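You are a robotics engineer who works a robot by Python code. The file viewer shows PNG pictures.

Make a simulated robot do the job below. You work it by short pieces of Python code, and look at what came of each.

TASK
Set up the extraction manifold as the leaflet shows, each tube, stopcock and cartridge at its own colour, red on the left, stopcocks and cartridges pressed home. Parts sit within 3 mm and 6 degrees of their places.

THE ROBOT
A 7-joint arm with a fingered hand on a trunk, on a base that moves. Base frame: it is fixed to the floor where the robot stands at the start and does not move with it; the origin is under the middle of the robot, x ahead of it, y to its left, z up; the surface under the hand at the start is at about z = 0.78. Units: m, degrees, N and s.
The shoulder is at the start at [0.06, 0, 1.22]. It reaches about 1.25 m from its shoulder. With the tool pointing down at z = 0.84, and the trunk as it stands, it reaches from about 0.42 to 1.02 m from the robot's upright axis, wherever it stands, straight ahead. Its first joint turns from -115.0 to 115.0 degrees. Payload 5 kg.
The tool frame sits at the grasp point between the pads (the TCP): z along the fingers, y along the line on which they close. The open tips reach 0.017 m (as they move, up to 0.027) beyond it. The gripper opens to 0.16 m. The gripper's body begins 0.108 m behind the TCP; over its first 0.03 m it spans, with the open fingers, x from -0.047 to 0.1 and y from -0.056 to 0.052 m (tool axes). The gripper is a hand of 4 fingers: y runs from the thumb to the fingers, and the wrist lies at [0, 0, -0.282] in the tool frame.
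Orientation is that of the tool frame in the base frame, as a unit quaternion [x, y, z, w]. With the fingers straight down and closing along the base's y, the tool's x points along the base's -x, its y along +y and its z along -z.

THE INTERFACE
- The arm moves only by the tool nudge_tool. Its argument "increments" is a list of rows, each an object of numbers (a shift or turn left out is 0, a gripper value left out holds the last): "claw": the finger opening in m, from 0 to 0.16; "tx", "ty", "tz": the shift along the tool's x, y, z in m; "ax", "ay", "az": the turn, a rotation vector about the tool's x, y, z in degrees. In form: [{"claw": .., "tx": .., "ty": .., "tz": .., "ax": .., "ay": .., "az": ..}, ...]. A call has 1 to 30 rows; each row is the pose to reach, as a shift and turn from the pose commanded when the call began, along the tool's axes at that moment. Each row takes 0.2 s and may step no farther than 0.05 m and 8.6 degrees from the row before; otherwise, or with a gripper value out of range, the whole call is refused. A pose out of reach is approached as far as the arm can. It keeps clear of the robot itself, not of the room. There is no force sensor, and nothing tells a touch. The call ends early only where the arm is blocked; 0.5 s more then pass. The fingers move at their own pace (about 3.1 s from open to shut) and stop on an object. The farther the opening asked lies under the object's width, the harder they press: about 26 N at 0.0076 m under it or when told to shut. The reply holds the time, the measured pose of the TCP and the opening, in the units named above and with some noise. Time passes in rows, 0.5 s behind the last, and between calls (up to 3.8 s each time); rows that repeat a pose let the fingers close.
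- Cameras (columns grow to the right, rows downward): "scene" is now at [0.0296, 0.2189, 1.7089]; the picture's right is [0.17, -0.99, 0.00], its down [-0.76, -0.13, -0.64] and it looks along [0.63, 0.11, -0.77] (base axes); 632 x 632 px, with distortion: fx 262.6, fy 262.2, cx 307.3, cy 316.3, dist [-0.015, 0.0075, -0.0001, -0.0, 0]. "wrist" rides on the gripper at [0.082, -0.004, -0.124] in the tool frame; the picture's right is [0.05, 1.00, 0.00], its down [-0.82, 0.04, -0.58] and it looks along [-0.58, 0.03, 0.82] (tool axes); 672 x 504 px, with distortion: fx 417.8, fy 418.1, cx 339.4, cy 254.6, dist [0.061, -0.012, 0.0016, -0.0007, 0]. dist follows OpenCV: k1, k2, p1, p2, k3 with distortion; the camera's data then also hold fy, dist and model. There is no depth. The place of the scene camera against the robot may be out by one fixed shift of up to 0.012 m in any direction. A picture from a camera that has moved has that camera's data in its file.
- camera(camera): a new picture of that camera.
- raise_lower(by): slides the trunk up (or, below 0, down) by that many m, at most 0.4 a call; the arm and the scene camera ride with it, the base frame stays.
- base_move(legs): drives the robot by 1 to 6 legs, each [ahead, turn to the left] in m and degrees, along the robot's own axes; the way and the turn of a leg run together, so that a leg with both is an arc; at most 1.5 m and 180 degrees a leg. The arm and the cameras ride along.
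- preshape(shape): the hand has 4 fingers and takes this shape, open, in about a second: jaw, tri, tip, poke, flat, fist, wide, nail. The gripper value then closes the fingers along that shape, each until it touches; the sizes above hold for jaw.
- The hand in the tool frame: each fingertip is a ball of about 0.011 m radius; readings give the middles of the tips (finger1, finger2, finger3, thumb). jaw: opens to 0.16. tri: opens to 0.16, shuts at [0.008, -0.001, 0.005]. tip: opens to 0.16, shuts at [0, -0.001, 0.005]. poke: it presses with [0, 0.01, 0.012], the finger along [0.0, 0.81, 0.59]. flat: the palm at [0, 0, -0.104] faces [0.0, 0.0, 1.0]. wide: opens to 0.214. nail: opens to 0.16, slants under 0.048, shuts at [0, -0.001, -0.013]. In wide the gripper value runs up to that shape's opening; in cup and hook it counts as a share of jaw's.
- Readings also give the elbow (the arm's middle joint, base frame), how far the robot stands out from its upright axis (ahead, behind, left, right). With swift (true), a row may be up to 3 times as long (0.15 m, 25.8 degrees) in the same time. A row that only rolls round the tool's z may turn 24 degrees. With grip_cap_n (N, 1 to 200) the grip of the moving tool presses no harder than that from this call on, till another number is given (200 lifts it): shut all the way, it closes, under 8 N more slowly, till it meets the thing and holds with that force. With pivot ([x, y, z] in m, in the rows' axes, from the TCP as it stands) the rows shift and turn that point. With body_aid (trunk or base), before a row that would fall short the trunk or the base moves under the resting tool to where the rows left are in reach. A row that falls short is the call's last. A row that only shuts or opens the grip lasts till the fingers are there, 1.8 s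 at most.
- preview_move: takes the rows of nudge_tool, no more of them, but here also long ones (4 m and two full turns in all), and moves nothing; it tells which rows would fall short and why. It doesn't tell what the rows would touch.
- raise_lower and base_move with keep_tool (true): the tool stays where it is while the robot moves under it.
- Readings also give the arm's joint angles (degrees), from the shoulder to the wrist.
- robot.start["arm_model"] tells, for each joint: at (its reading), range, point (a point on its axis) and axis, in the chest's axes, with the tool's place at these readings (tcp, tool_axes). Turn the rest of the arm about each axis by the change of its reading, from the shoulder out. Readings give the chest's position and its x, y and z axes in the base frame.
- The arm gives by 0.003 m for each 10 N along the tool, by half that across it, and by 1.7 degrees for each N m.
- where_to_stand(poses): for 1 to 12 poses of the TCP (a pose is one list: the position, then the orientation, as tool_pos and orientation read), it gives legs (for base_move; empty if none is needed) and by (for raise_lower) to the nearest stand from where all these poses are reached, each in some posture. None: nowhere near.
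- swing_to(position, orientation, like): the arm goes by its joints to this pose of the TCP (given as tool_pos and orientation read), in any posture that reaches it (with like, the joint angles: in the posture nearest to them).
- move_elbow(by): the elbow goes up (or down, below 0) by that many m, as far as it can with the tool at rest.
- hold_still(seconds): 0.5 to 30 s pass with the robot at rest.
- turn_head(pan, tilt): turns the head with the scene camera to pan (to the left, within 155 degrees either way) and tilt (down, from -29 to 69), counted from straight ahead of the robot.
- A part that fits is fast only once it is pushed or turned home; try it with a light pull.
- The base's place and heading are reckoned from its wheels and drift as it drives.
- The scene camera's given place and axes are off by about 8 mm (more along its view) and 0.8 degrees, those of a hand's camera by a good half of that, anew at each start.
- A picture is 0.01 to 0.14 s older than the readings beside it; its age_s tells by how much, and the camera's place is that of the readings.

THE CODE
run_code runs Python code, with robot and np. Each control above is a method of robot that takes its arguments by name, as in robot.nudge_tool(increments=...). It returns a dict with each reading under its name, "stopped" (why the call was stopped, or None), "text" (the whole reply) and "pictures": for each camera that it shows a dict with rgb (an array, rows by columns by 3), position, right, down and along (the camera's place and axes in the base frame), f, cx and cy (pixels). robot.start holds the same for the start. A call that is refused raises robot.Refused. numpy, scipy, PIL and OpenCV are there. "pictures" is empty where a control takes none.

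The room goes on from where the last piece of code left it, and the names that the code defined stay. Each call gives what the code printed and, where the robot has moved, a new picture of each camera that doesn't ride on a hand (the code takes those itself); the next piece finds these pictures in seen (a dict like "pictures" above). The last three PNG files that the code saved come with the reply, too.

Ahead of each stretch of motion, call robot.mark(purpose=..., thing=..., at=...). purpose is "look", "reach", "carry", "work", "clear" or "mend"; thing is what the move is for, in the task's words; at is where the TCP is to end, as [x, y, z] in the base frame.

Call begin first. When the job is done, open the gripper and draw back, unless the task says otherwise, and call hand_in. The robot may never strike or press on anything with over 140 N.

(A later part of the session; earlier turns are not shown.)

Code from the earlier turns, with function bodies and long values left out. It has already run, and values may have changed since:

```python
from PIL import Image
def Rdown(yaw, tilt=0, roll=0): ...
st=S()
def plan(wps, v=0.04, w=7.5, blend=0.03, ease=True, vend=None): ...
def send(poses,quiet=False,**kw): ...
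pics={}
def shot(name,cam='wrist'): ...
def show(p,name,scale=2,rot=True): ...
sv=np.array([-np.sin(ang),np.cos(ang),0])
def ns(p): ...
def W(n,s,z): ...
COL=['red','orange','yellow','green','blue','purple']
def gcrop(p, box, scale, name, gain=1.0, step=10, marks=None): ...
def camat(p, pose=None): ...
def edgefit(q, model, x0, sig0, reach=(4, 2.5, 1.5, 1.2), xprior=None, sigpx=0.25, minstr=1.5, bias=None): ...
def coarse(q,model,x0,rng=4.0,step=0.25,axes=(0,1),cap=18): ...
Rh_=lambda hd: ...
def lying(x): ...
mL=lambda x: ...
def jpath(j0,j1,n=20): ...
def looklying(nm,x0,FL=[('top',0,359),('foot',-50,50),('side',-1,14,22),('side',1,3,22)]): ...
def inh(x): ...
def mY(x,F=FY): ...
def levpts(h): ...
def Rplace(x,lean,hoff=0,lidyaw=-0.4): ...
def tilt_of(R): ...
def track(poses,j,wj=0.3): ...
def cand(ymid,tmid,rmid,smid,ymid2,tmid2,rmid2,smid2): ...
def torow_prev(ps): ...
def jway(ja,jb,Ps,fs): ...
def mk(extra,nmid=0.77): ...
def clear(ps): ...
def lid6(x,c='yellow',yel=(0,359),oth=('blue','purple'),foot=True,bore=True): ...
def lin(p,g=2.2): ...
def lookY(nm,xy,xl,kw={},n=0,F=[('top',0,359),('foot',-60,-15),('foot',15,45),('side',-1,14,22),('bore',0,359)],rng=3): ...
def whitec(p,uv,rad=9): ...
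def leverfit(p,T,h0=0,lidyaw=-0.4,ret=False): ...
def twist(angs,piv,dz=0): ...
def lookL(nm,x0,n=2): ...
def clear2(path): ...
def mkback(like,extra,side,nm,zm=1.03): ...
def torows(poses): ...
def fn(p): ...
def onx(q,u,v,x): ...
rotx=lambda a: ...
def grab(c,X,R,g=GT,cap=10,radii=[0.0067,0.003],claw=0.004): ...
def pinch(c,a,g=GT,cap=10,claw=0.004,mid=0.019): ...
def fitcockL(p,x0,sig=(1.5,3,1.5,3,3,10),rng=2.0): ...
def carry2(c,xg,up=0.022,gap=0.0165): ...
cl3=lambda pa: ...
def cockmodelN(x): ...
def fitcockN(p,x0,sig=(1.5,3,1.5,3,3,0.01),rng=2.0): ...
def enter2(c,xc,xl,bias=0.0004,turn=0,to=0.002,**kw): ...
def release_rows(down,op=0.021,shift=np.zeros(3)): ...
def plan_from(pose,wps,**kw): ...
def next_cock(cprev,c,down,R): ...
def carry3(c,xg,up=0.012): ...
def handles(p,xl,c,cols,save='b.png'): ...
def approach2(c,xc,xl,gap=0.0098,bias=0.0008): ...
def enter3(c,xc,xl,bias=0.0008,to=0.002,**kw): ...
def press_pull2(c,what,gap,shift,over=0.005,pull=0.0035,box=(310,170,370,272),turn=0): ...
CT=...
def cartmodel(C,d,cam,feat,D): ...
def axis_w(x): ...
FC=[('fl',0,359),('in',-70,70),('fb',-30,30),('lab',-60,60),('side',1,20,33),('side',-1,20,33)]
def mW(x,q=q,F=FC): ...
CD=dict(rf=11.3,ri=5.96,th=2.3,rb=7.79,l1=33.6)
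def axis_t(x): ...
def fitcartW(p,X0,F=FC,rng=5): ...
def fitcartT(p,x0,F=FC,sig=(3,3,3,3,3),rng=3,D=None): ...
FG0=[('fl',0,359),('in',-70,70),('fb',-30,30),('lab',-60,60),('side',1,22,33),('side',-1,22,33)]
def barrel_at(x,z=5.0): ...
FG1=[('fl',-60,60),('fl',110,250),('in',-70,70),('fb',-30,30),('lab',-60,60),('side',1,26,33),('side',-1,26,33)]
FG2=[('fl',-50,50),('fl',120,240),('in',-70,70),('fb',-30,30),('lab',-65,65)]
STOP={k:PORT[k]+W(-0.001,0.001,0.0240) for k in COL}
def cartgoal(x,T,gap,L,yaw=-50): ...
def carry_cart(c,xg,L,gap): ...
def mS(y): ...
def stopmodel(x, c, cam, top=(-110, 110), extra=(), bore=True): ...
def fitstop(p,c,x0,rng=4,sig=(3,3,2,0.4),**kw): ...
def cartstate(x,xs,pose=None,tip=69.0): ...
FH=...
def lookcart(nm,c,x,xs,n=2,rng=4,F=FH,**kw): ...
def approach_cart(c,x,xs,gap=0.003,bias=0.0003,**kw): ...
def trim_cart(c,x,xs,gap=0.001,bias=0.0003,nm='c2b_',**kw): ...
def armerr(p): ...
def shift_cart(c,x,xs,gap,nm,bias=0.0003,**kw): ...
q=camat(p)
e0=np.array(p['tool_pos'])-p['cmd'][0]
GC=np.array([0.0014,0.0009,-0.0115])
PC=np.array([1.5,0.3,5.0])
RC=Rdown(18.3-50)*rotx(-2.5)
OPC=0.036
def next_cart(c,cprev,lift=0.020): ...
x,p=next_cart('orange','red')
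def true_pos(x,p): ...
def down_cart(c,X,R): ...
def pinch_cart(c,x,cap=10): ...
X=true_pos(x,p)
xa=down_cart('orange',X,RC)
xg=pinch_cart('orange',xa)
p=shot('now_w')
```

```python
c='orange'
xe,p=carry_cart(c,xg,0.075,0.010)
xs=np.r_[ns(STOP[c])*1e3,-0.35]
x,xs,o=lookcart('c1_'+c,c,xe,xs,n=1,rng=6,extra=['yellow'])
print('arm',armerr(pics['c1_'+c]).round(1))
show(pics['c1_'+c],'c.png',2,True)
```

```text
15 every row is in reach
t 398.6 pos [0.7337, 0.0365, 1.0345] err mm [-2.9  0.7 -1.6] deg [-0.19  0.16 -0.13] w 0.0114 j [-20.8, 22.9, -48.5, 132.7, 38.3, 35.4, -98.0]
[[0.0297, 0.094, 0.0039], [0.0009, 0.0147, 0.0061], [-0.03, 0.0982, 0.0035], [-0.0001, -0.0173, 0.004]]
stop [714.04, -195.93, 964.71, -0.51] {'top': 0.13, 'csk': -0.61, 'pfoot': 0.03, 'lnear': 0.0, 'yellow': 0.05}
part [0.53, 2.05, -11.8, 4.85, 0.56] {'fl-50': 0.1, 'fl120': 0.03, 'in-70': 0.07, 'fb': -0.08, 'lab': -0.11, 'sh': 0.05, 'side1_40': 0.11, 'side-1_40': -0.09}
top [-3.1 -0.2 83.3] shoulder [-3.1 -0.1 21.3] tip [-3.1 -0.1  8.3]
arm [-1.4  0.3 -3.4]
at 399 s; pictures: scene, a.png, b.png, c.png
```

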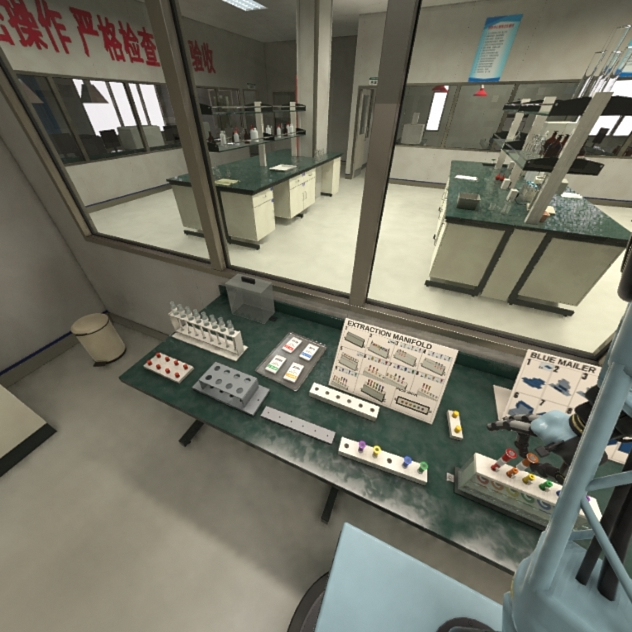

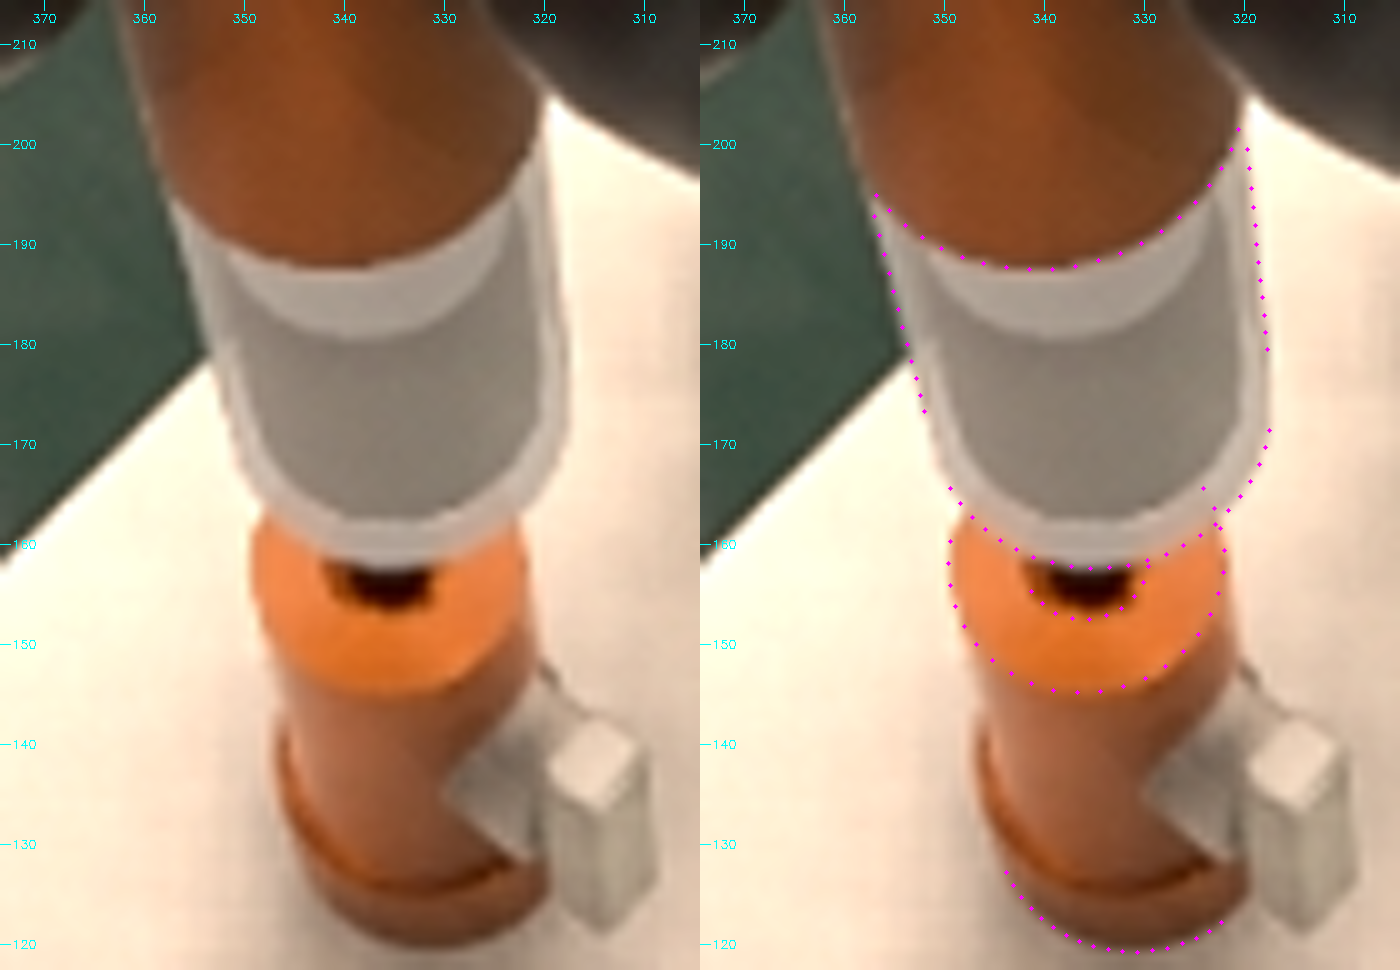

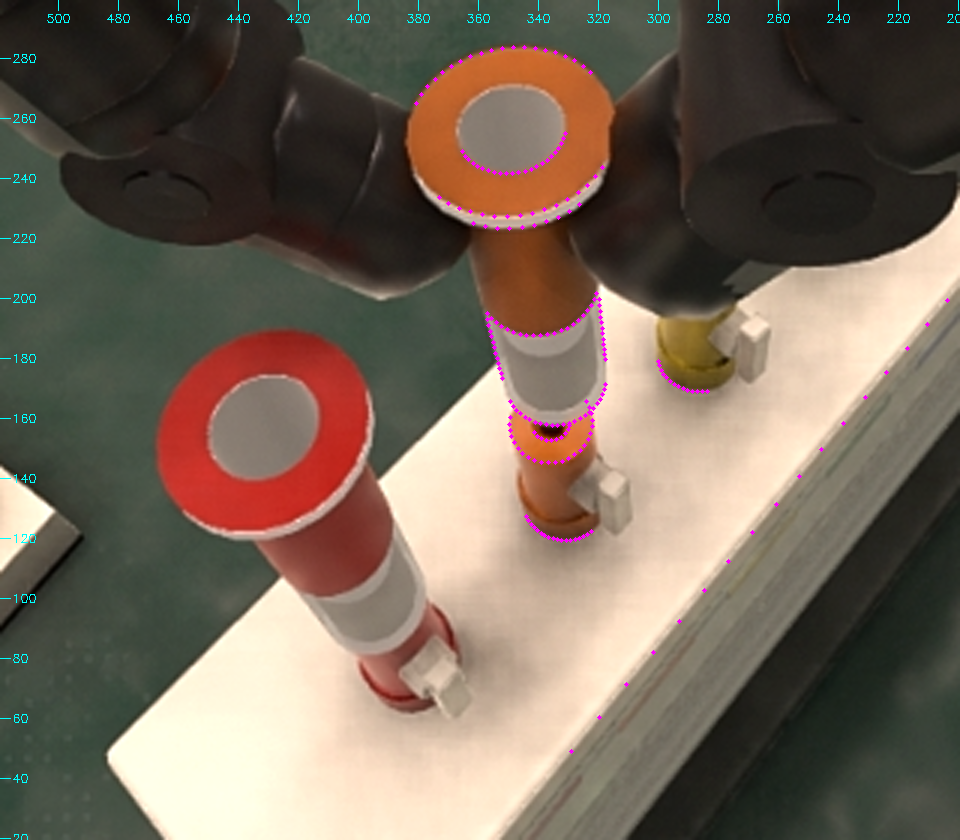

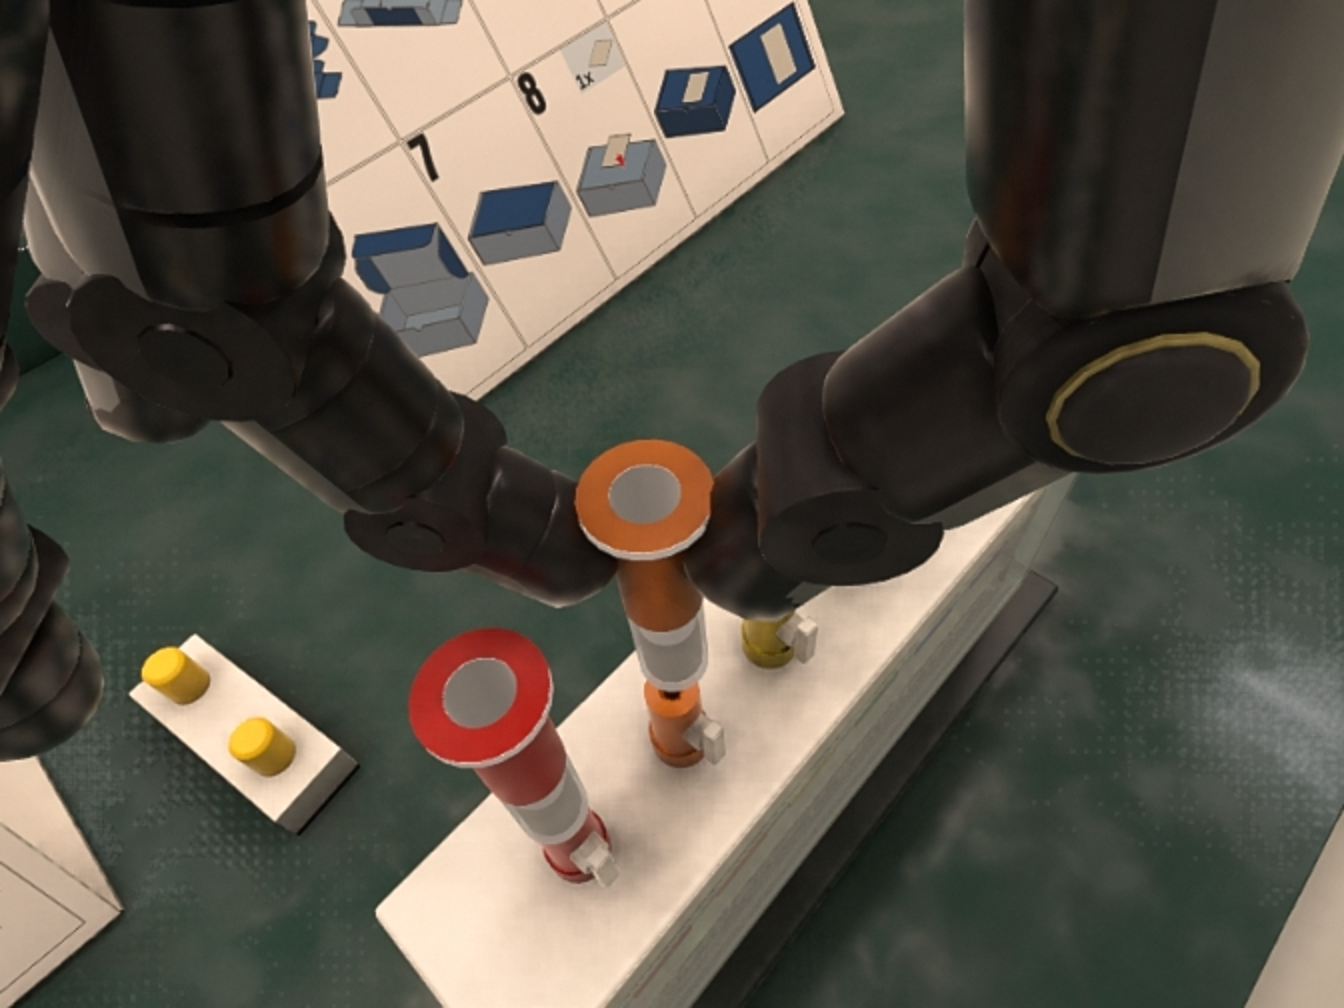

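```python
x,xs,o=approach_cart(c,x,xs,gap=0.002,bias=0.0014,extra=['yellow'],top=(-55,55),bore=False)
print('arm',armerr(pics['c2_'+c]).round(1))
```

```text
t 399.4 pos [0.7379, 0.0368, 1.0293] err mm [-0.4 -0.9 -0.5] deg [-0.04  0.04 -0.13] w 0.0114 j [-20.1, 23.5, -47.5, 132.5, 39.2, 34.9, -98.6]
stop [712.81, -195.44, 963.0, -0.44] {'top': 0.07, 'pfoot': -0.02, 'lnear': -0.01, 'yellow': -0.04}
part [0.55, 2.05, -11.83, 4.85, 0.58] {'fl-50': 0.08, 'fl120': 0.03, 'in-70': 0.06, 'fb': -0.09, 'lab': -0.1, 'sh': 0.06, 'side1_40': 0.08, 'side-1_40': -0.1}
top [ 0.3  0.6 78.7] shoulder [ 0.3  0.6 16.7] tip [0.3 0.6 3.7]
arm [-0.9 -0.9 -1. ]
at 399 s; pictures: scene, a.png, b.png
```

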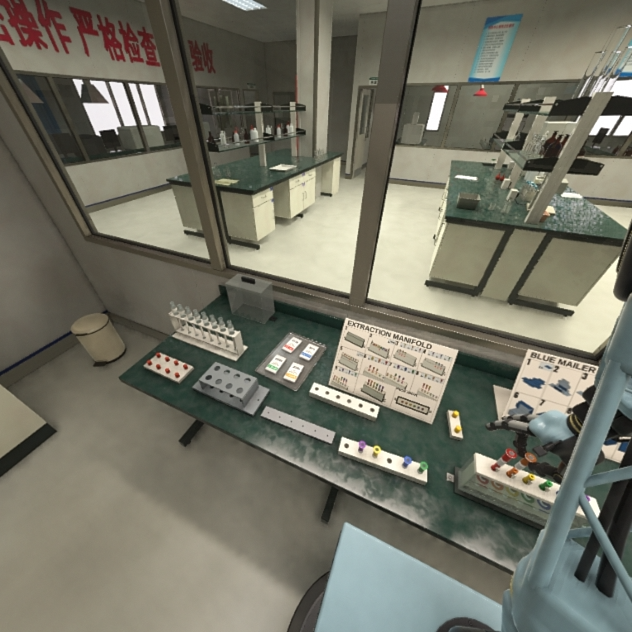

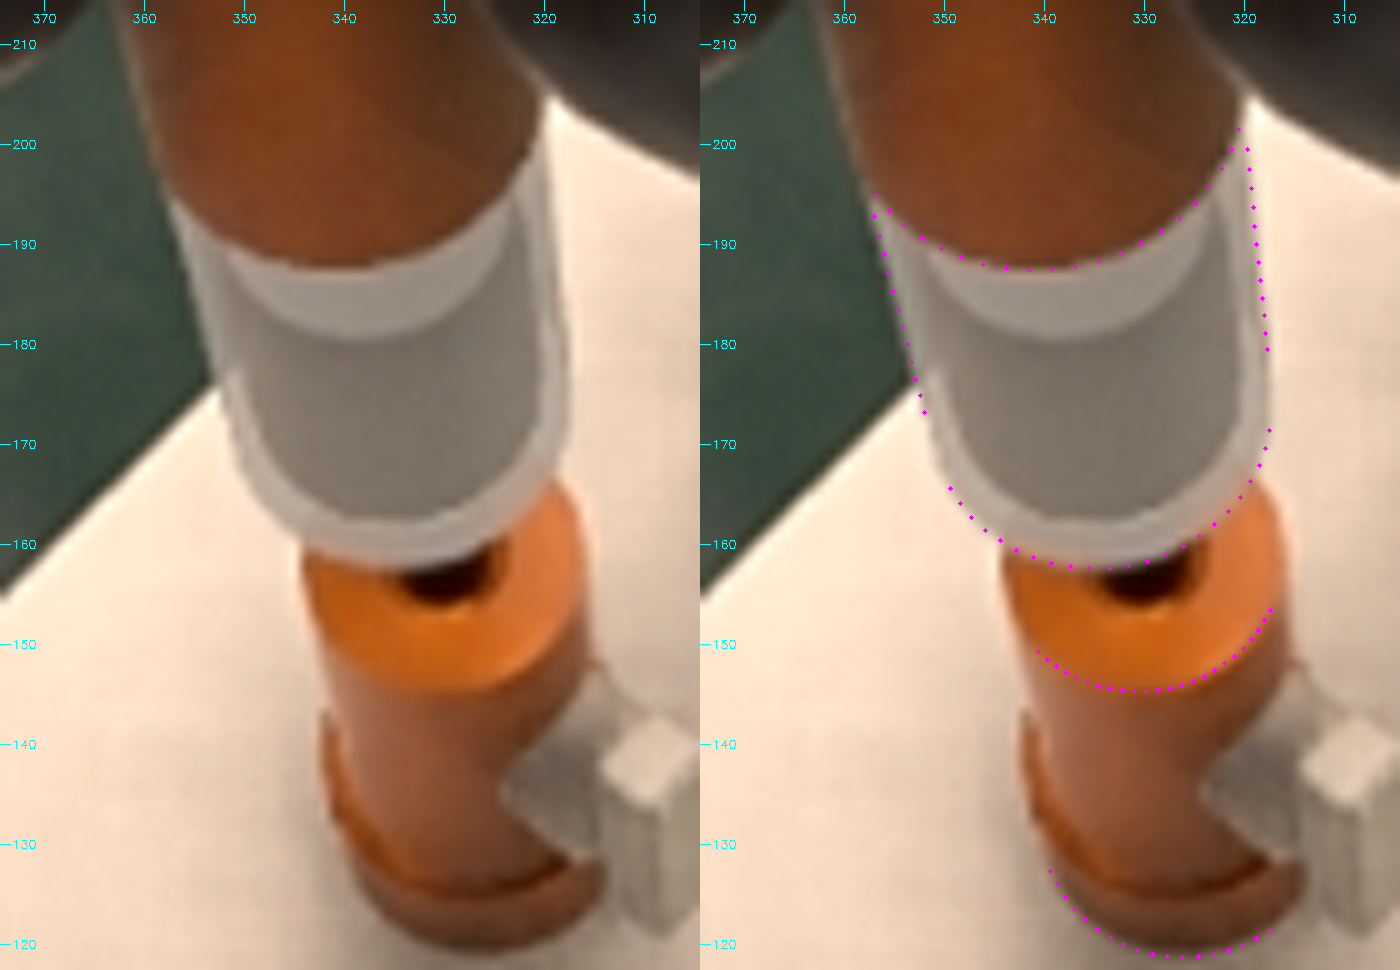

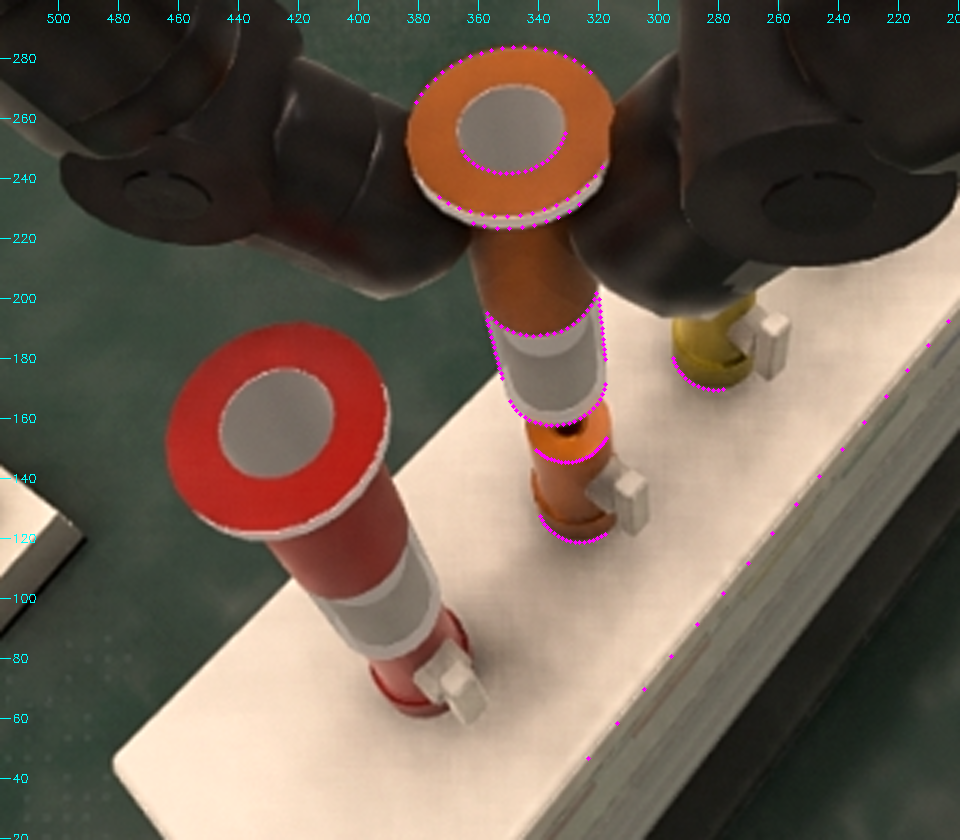

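```python
KW=dict(extra=['yellow'],top=(-55,55),bore=False)
P=st.p+W(-0.0014,0.0003,-0.002)
send([(P,st.R,None)])
x,xs,o=lookcart('c3_'+c,c,x,xs,**KW)
print('arm',armerr(pics['c3_'+c]).round(1))
```

```text
t 399.9 pos [0.7369, 0.0377, 1.0264] err mm [ 0.1  0.2 -1.4] deg [-0.04  0.04 -0.13] w 0.0114 j [-19.8, 23.7, -47.2, 132.6, 39.5, 34.7, -98.9]
stop [711.37, -195.24, 963.11, -0.43] {'top': 0.11, 'pfoot': -0.04, 'lnear': -0.04, 'yellow': -0.13}
part [0.53, 2.05, -11.8, 4.84, 0.57] {'fl-50': 0.08, 'fl120': 0.04, 'in-70': 0.07, 'fb': -0.08, 'lab': -0.11, 'sh': 0.07, 'side1_40': 0.1, 'side-1_40': -0.12}
top [ 0.4  0.7 76.6] shoulder [ 0.4  0.7 14.6] tip [0.4 0.7 1.6]
arm [ 0.   1.  -1.6]
at 400 s; pictures: scene, a.png, b.png
```

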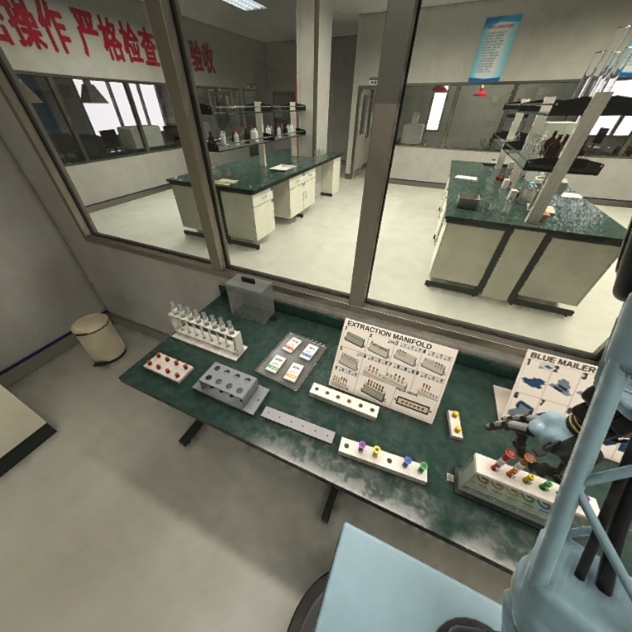

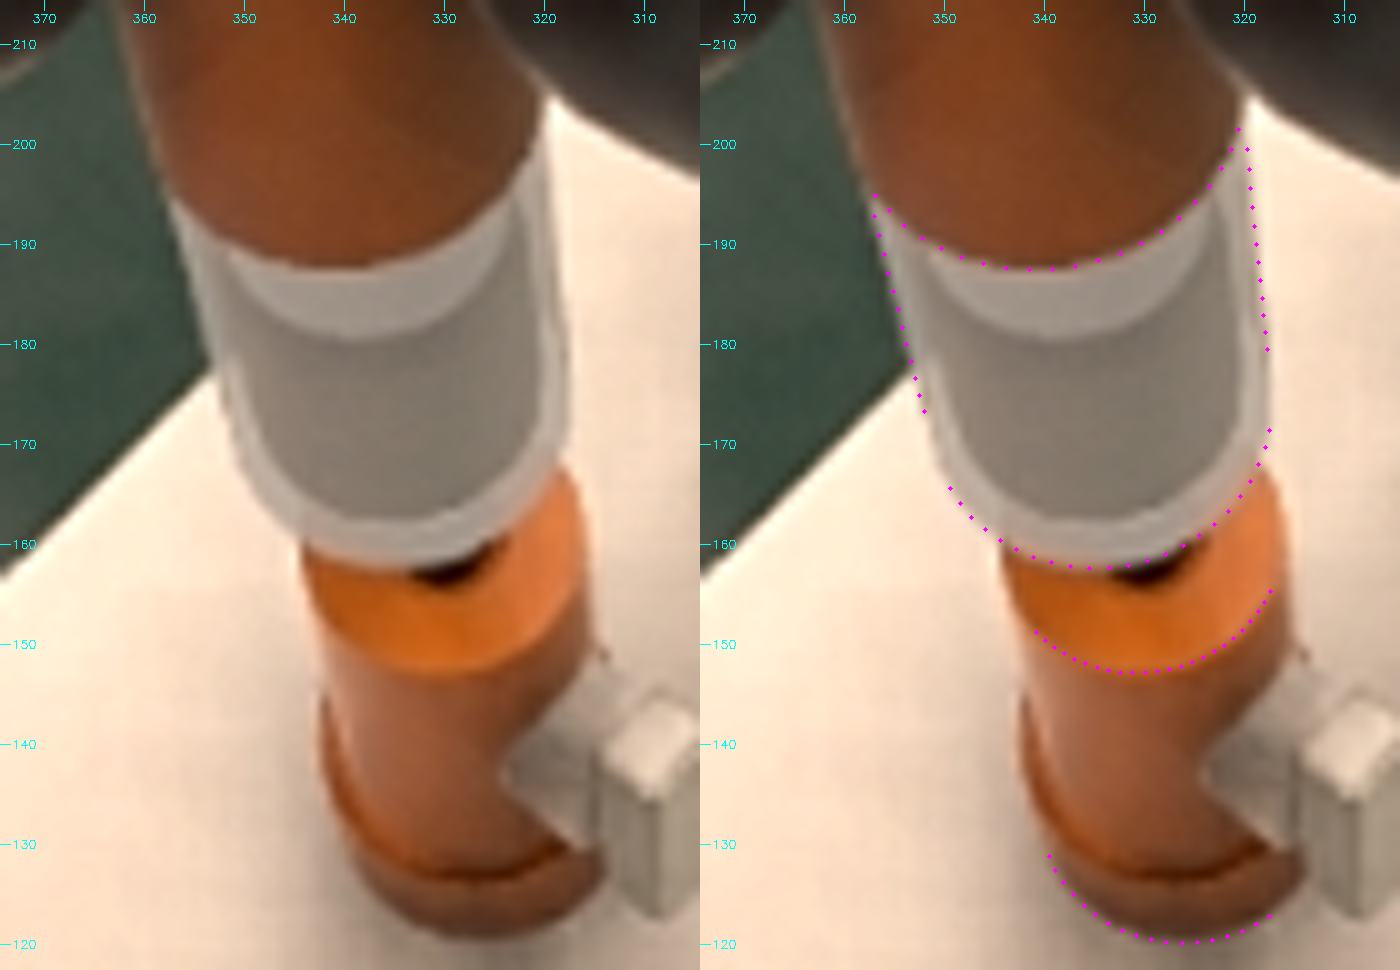

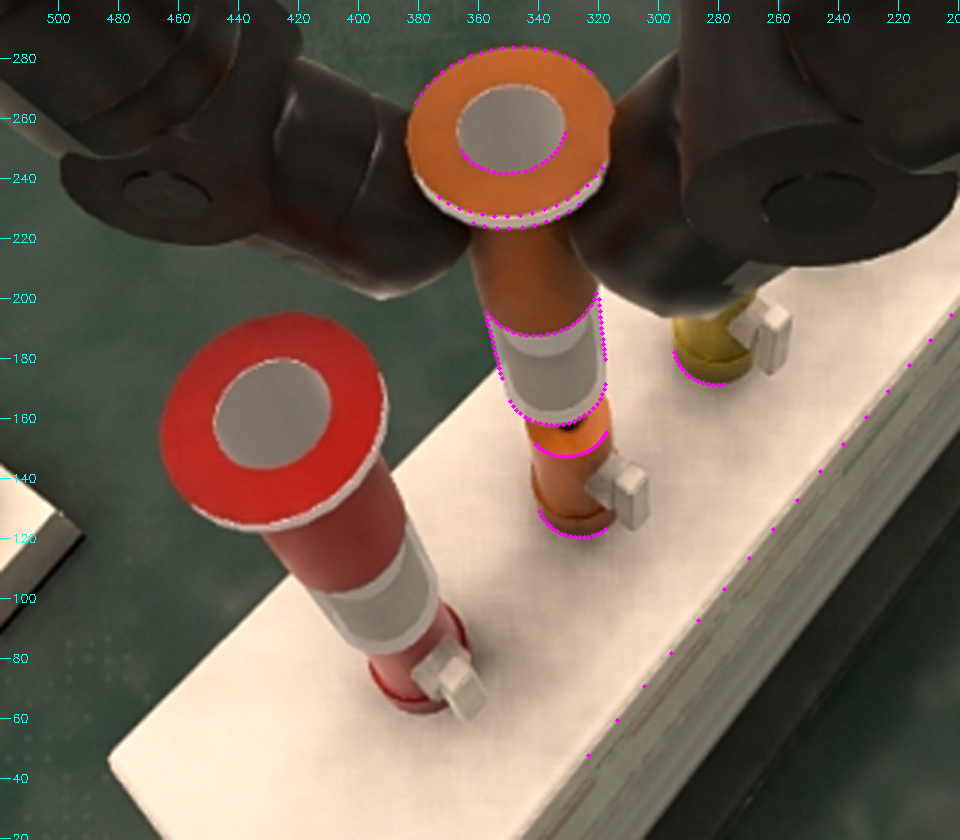

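```python
P=st.p+W(-0.0013,0.0002,-0.0003)
send([(P,st.R,None)])
x,xs,o=lookcart('c4_'+c,c,x,xs,**KW)
print('arm',armerr(pics['c4_'+c]).round(1))
```

```text
t 400.4 pos [0.7352, 0.0368, 1.0274] err mm [-0.3 -0.5 -0.1] deg [-0.04  0.04 -0.13] w 0.0114 j [-19.8, 23.6, -47.2, 132.8, 39.5, 34.5, -98.9]
stop [711.4, -195.47, 963.35, -0.45] {'top': 0.11, 'pfoot': -0.05, 'lnear': 0.01, 'yellow': -0.09}
part [0.52, 2.12, -11.81, 5.2, 0.68] {'fl-50': 0.07, 'fl120': 0.05, 'in-70': 0.07, 'fb': -0.09, 'lab': -0.07, 'sh': 0.05, 'side1_40': 0.13, 'side-1_40': -0.17}
top [-0.9  1.1 76.1] shoulder [-1.3  1.  14.1] tip [-1.3  1.   1.1]
arm [-0.3 -0.6 -0.5]
at 400 s; pictures: scene, a.png, b.png
```

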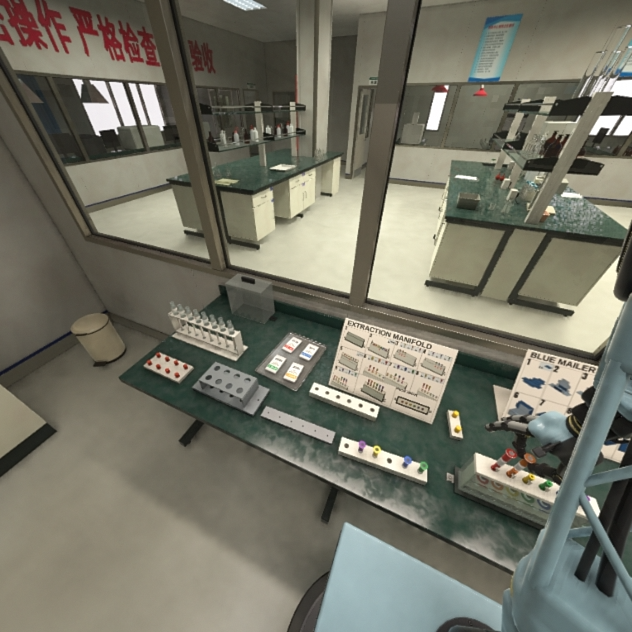

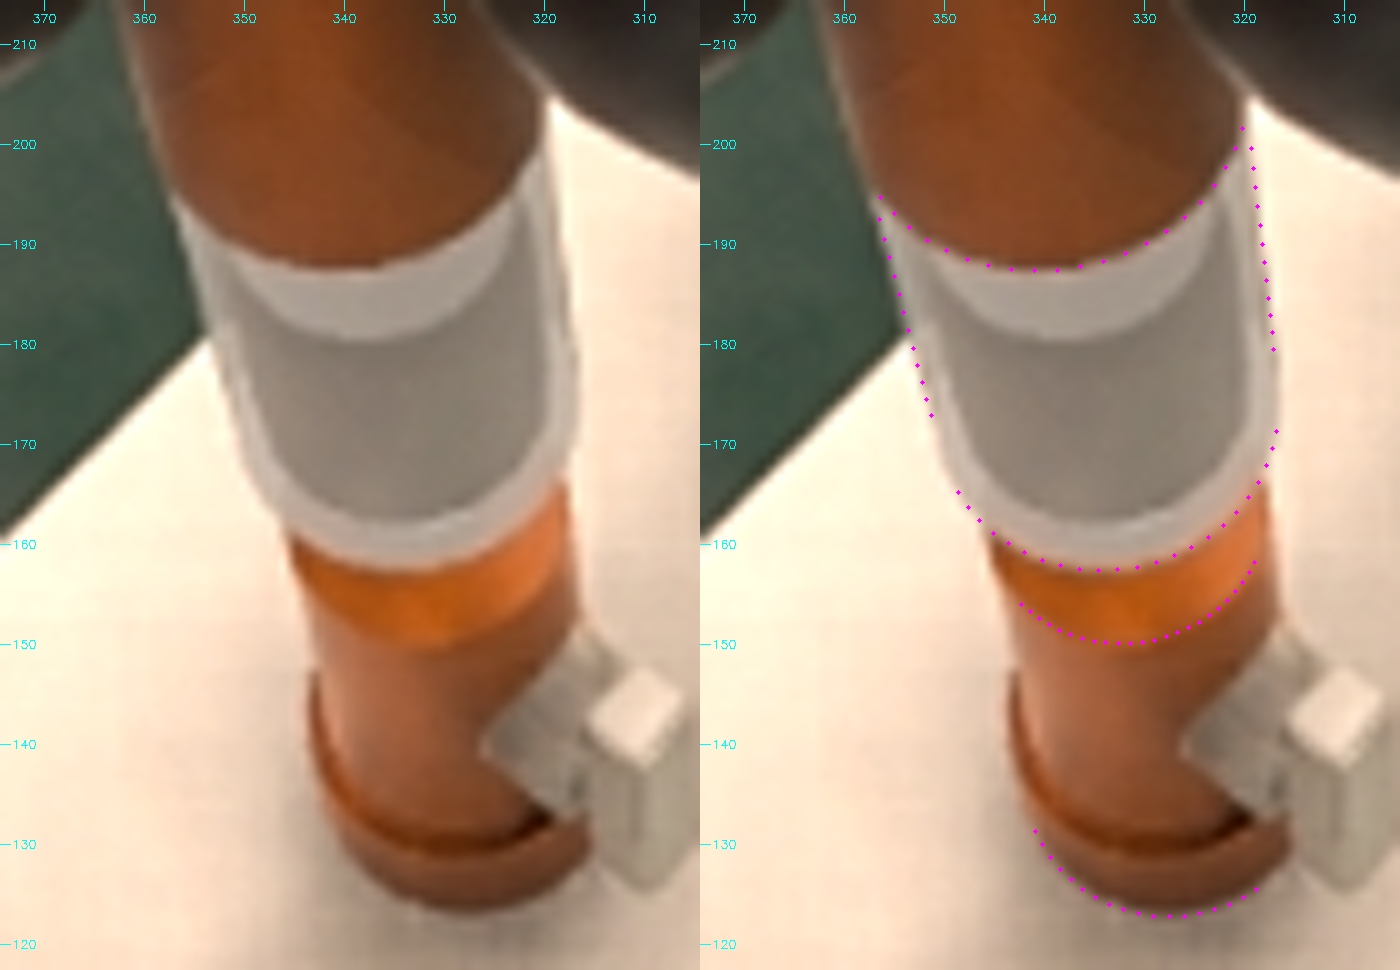

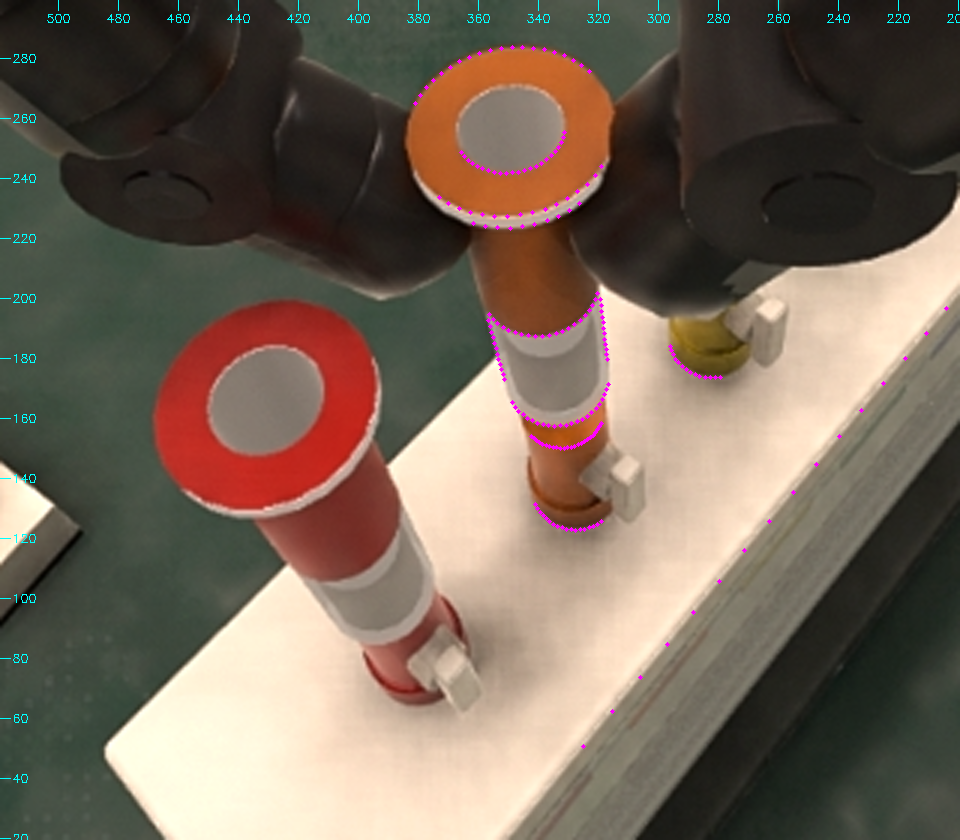

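```python
P0=st.p.copy()
robot.mark(purpose='work',thing='orange cartridge',at=list(P0-[0,0,0.0134]))
send([(P0-[0,0,d*1e-3],st.R,None) for d in (2.5,5.5,8.5,11.3,13.4)])
x,xs,o=lookcart('c5_'+c,c,x,xs,extra=['yellow'],top=None,bore=False)
print('arm',armerr(pics['c5_'+c]).round(1))
```

```text
t 401.6 pos [0.7354, 0.0364, 1.0166] err mm [-0.1 -0.9  2.5] deg [-0.21 -0.15 -0.03] w 0.0127 j [-19.0, 24.9, -46.4, 133.1, 42.1, 33.7, -101.3]
stop [711.46, -195.5, 960.46, -0.47] {'pfoot': -0.01, 'lnear': 0.0, 'yellow': 0.01}
part [0.67, 2.61, -13.87, 5.43, 0.42] {'fl-50': 0.08, 'fl120': 0.07, 'in-70': 0.06, 'fb': -0.06, 'lab': -0.1, 'sh': 0.1, 'side1_40': 0.16, 'side-1_40': -0.14}
top [-0.8  1.5 67.6] shoulder [-1.2  1.   5.7] tip [-1.3  0.9 -7.3]
arm [ 0.1 -0.3  1.8]
at 402 s; pictures: scene, a.png, b.png
```

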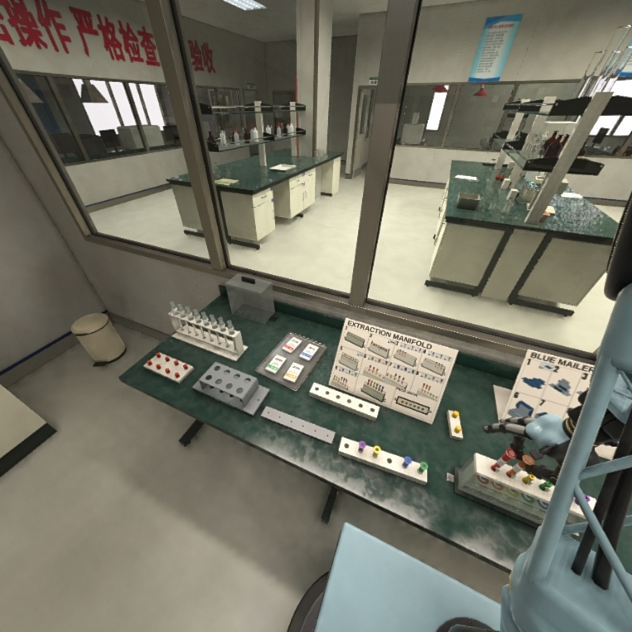

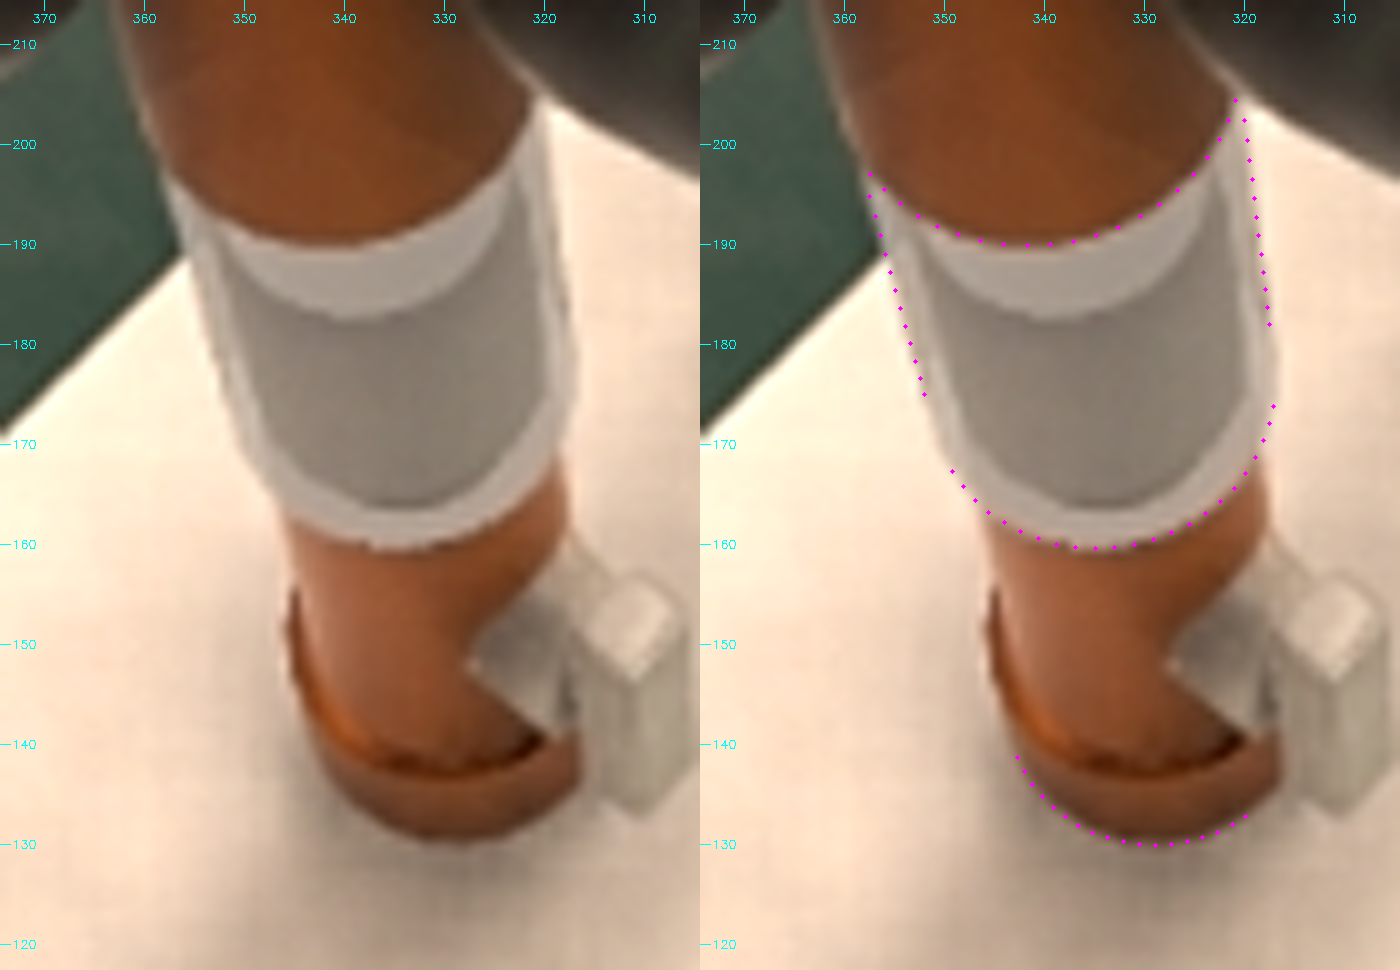

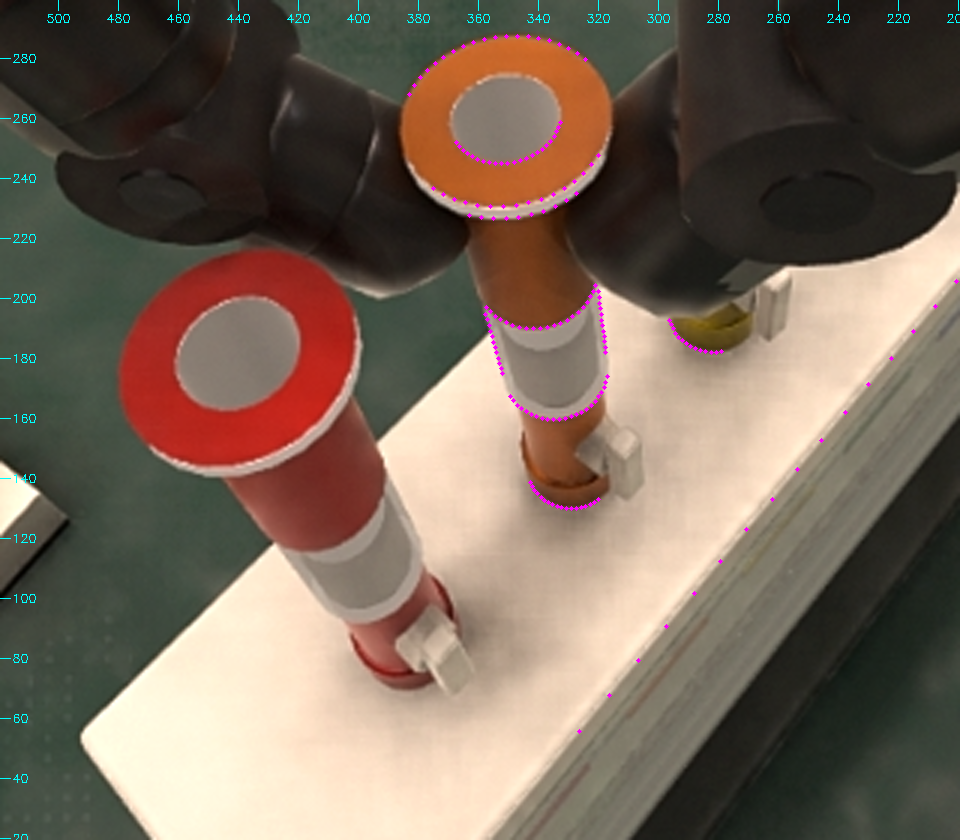

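```python
def topsW(p,cols,xs,c0,F=FC):
    out={}
    i0=COL.index(c0) if isinstance(COL,list) else list(COL).index(c0)
    for cc in cols:
        k=(list(COL).index(cc)-i0)
        X0=W(*(xs[:3]*1e-3))+W(-0.0008,0.001-0.0381*k,0.0675)
        xx,inf,uv,sd=fitcartW(p,X0,F=F,rng=3); out[cc]=xx
        print(cc,(xx-np.r_[xs[:3],0,0]+np.r_[0,38.1*k,0,0,0]).round(2),inf,sd.round(2))
    return out
print(COL,FC)
_=topsW(pics['c5_'+c],['red','orange'],xs,c)
Pd=st.p.copy()
send([(Pd+[0,0,d*1e-3],st.R,None) for d in (-1.2,1.5,5.0,8.0)])
x,xs,o=lookcart('c6_'+c,c,x,xs+np.r_[0,0,3,0],extra=['yellow'],top=None,bore=False)
print('arm',armerr(pics['c6_'+c]).round(1))
_=topsW(pics['c6_'+c],['red','orange'],xs,c)
```

```text
['red', 'orange', 'yellow', 'green', 'blue', 'purple'] [('fl', 0, 359), ('in', -70, 70), ('fb', -30, 30), ('lab', -60, 60), ('side', 1, 20, 33), ('side', -1, 20, 33)]
red [-0.61 -0.21 68.04  0.42  0.49] {'fl0': 0.05, 'in-70': 0.04, 'fb': -0.01, 'lab': 0.06, 'side1_20': 0.28, 'side-1_20': -0.3} [0.05 0.02 0.1  0.06 0.05]
orange [-0.85  1.51 67.69 -0.22  0.33] {'fl0': 0.02, 'in-70': 0.05, 'fb': -0.05, 'lab': 0.02, 'side1_20': 0.22, 'side-1_20': -0.91} [0.06 0.05 0.1  0.07 0.06]
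t 402.6 pos [0.7349, 0.0383, 1.0196] err mm [-0.6  1.  -2.5] deg [-0.29 -0.01 -0.03] w 0.0124 j [-19.4, 24.6, -46.7, 133.0, 41.3, 34.0, -100.5]
stop [711.48, -195.88, 966.42, -0.52] {'pfoot': 0.02, 'lnear': 0.01, 'yellow': 0.01}
part [0.59, 2.32, -11.87, 5.55, 0.28] {'fl-50': 0.05, 'fl120': 0.07, 'in-70': 0.07, 'fb': -0.02, 'lab': -0.13, 'sh': 0.13, 'side1_40': 0.21, 'side-1_40': -0.18}
top [-0.9  1.7 67.7] shoulder [-1.3  1.   5.7] tip [-1.3  0.9 -7.3]
arm [ 0.9 -0.6 -4. ]
red [-0.64 -0.15 67.95  0.39  0.42] {'fl0': 0.1, 'in-70': -0.0, 'fb': -0.09, 'lab': 0.04, 'side1_20': 0.31, 'side-1_20': -0.35} [0.06 0.02 0.1  0.06 0.05]
orange [-0.88  1.76 67.7  -0.43  0.33] {'fl0': 0.02, 'in-70': 0.03, 'fb': -0.07, 'lab': 0.0, 'side1_20': 0.17, 'side-1_20': -1.22} [0.06 0.05 0.11 0.07 0.06]
at 403 s; pictures: scene, a.png, b.png
```

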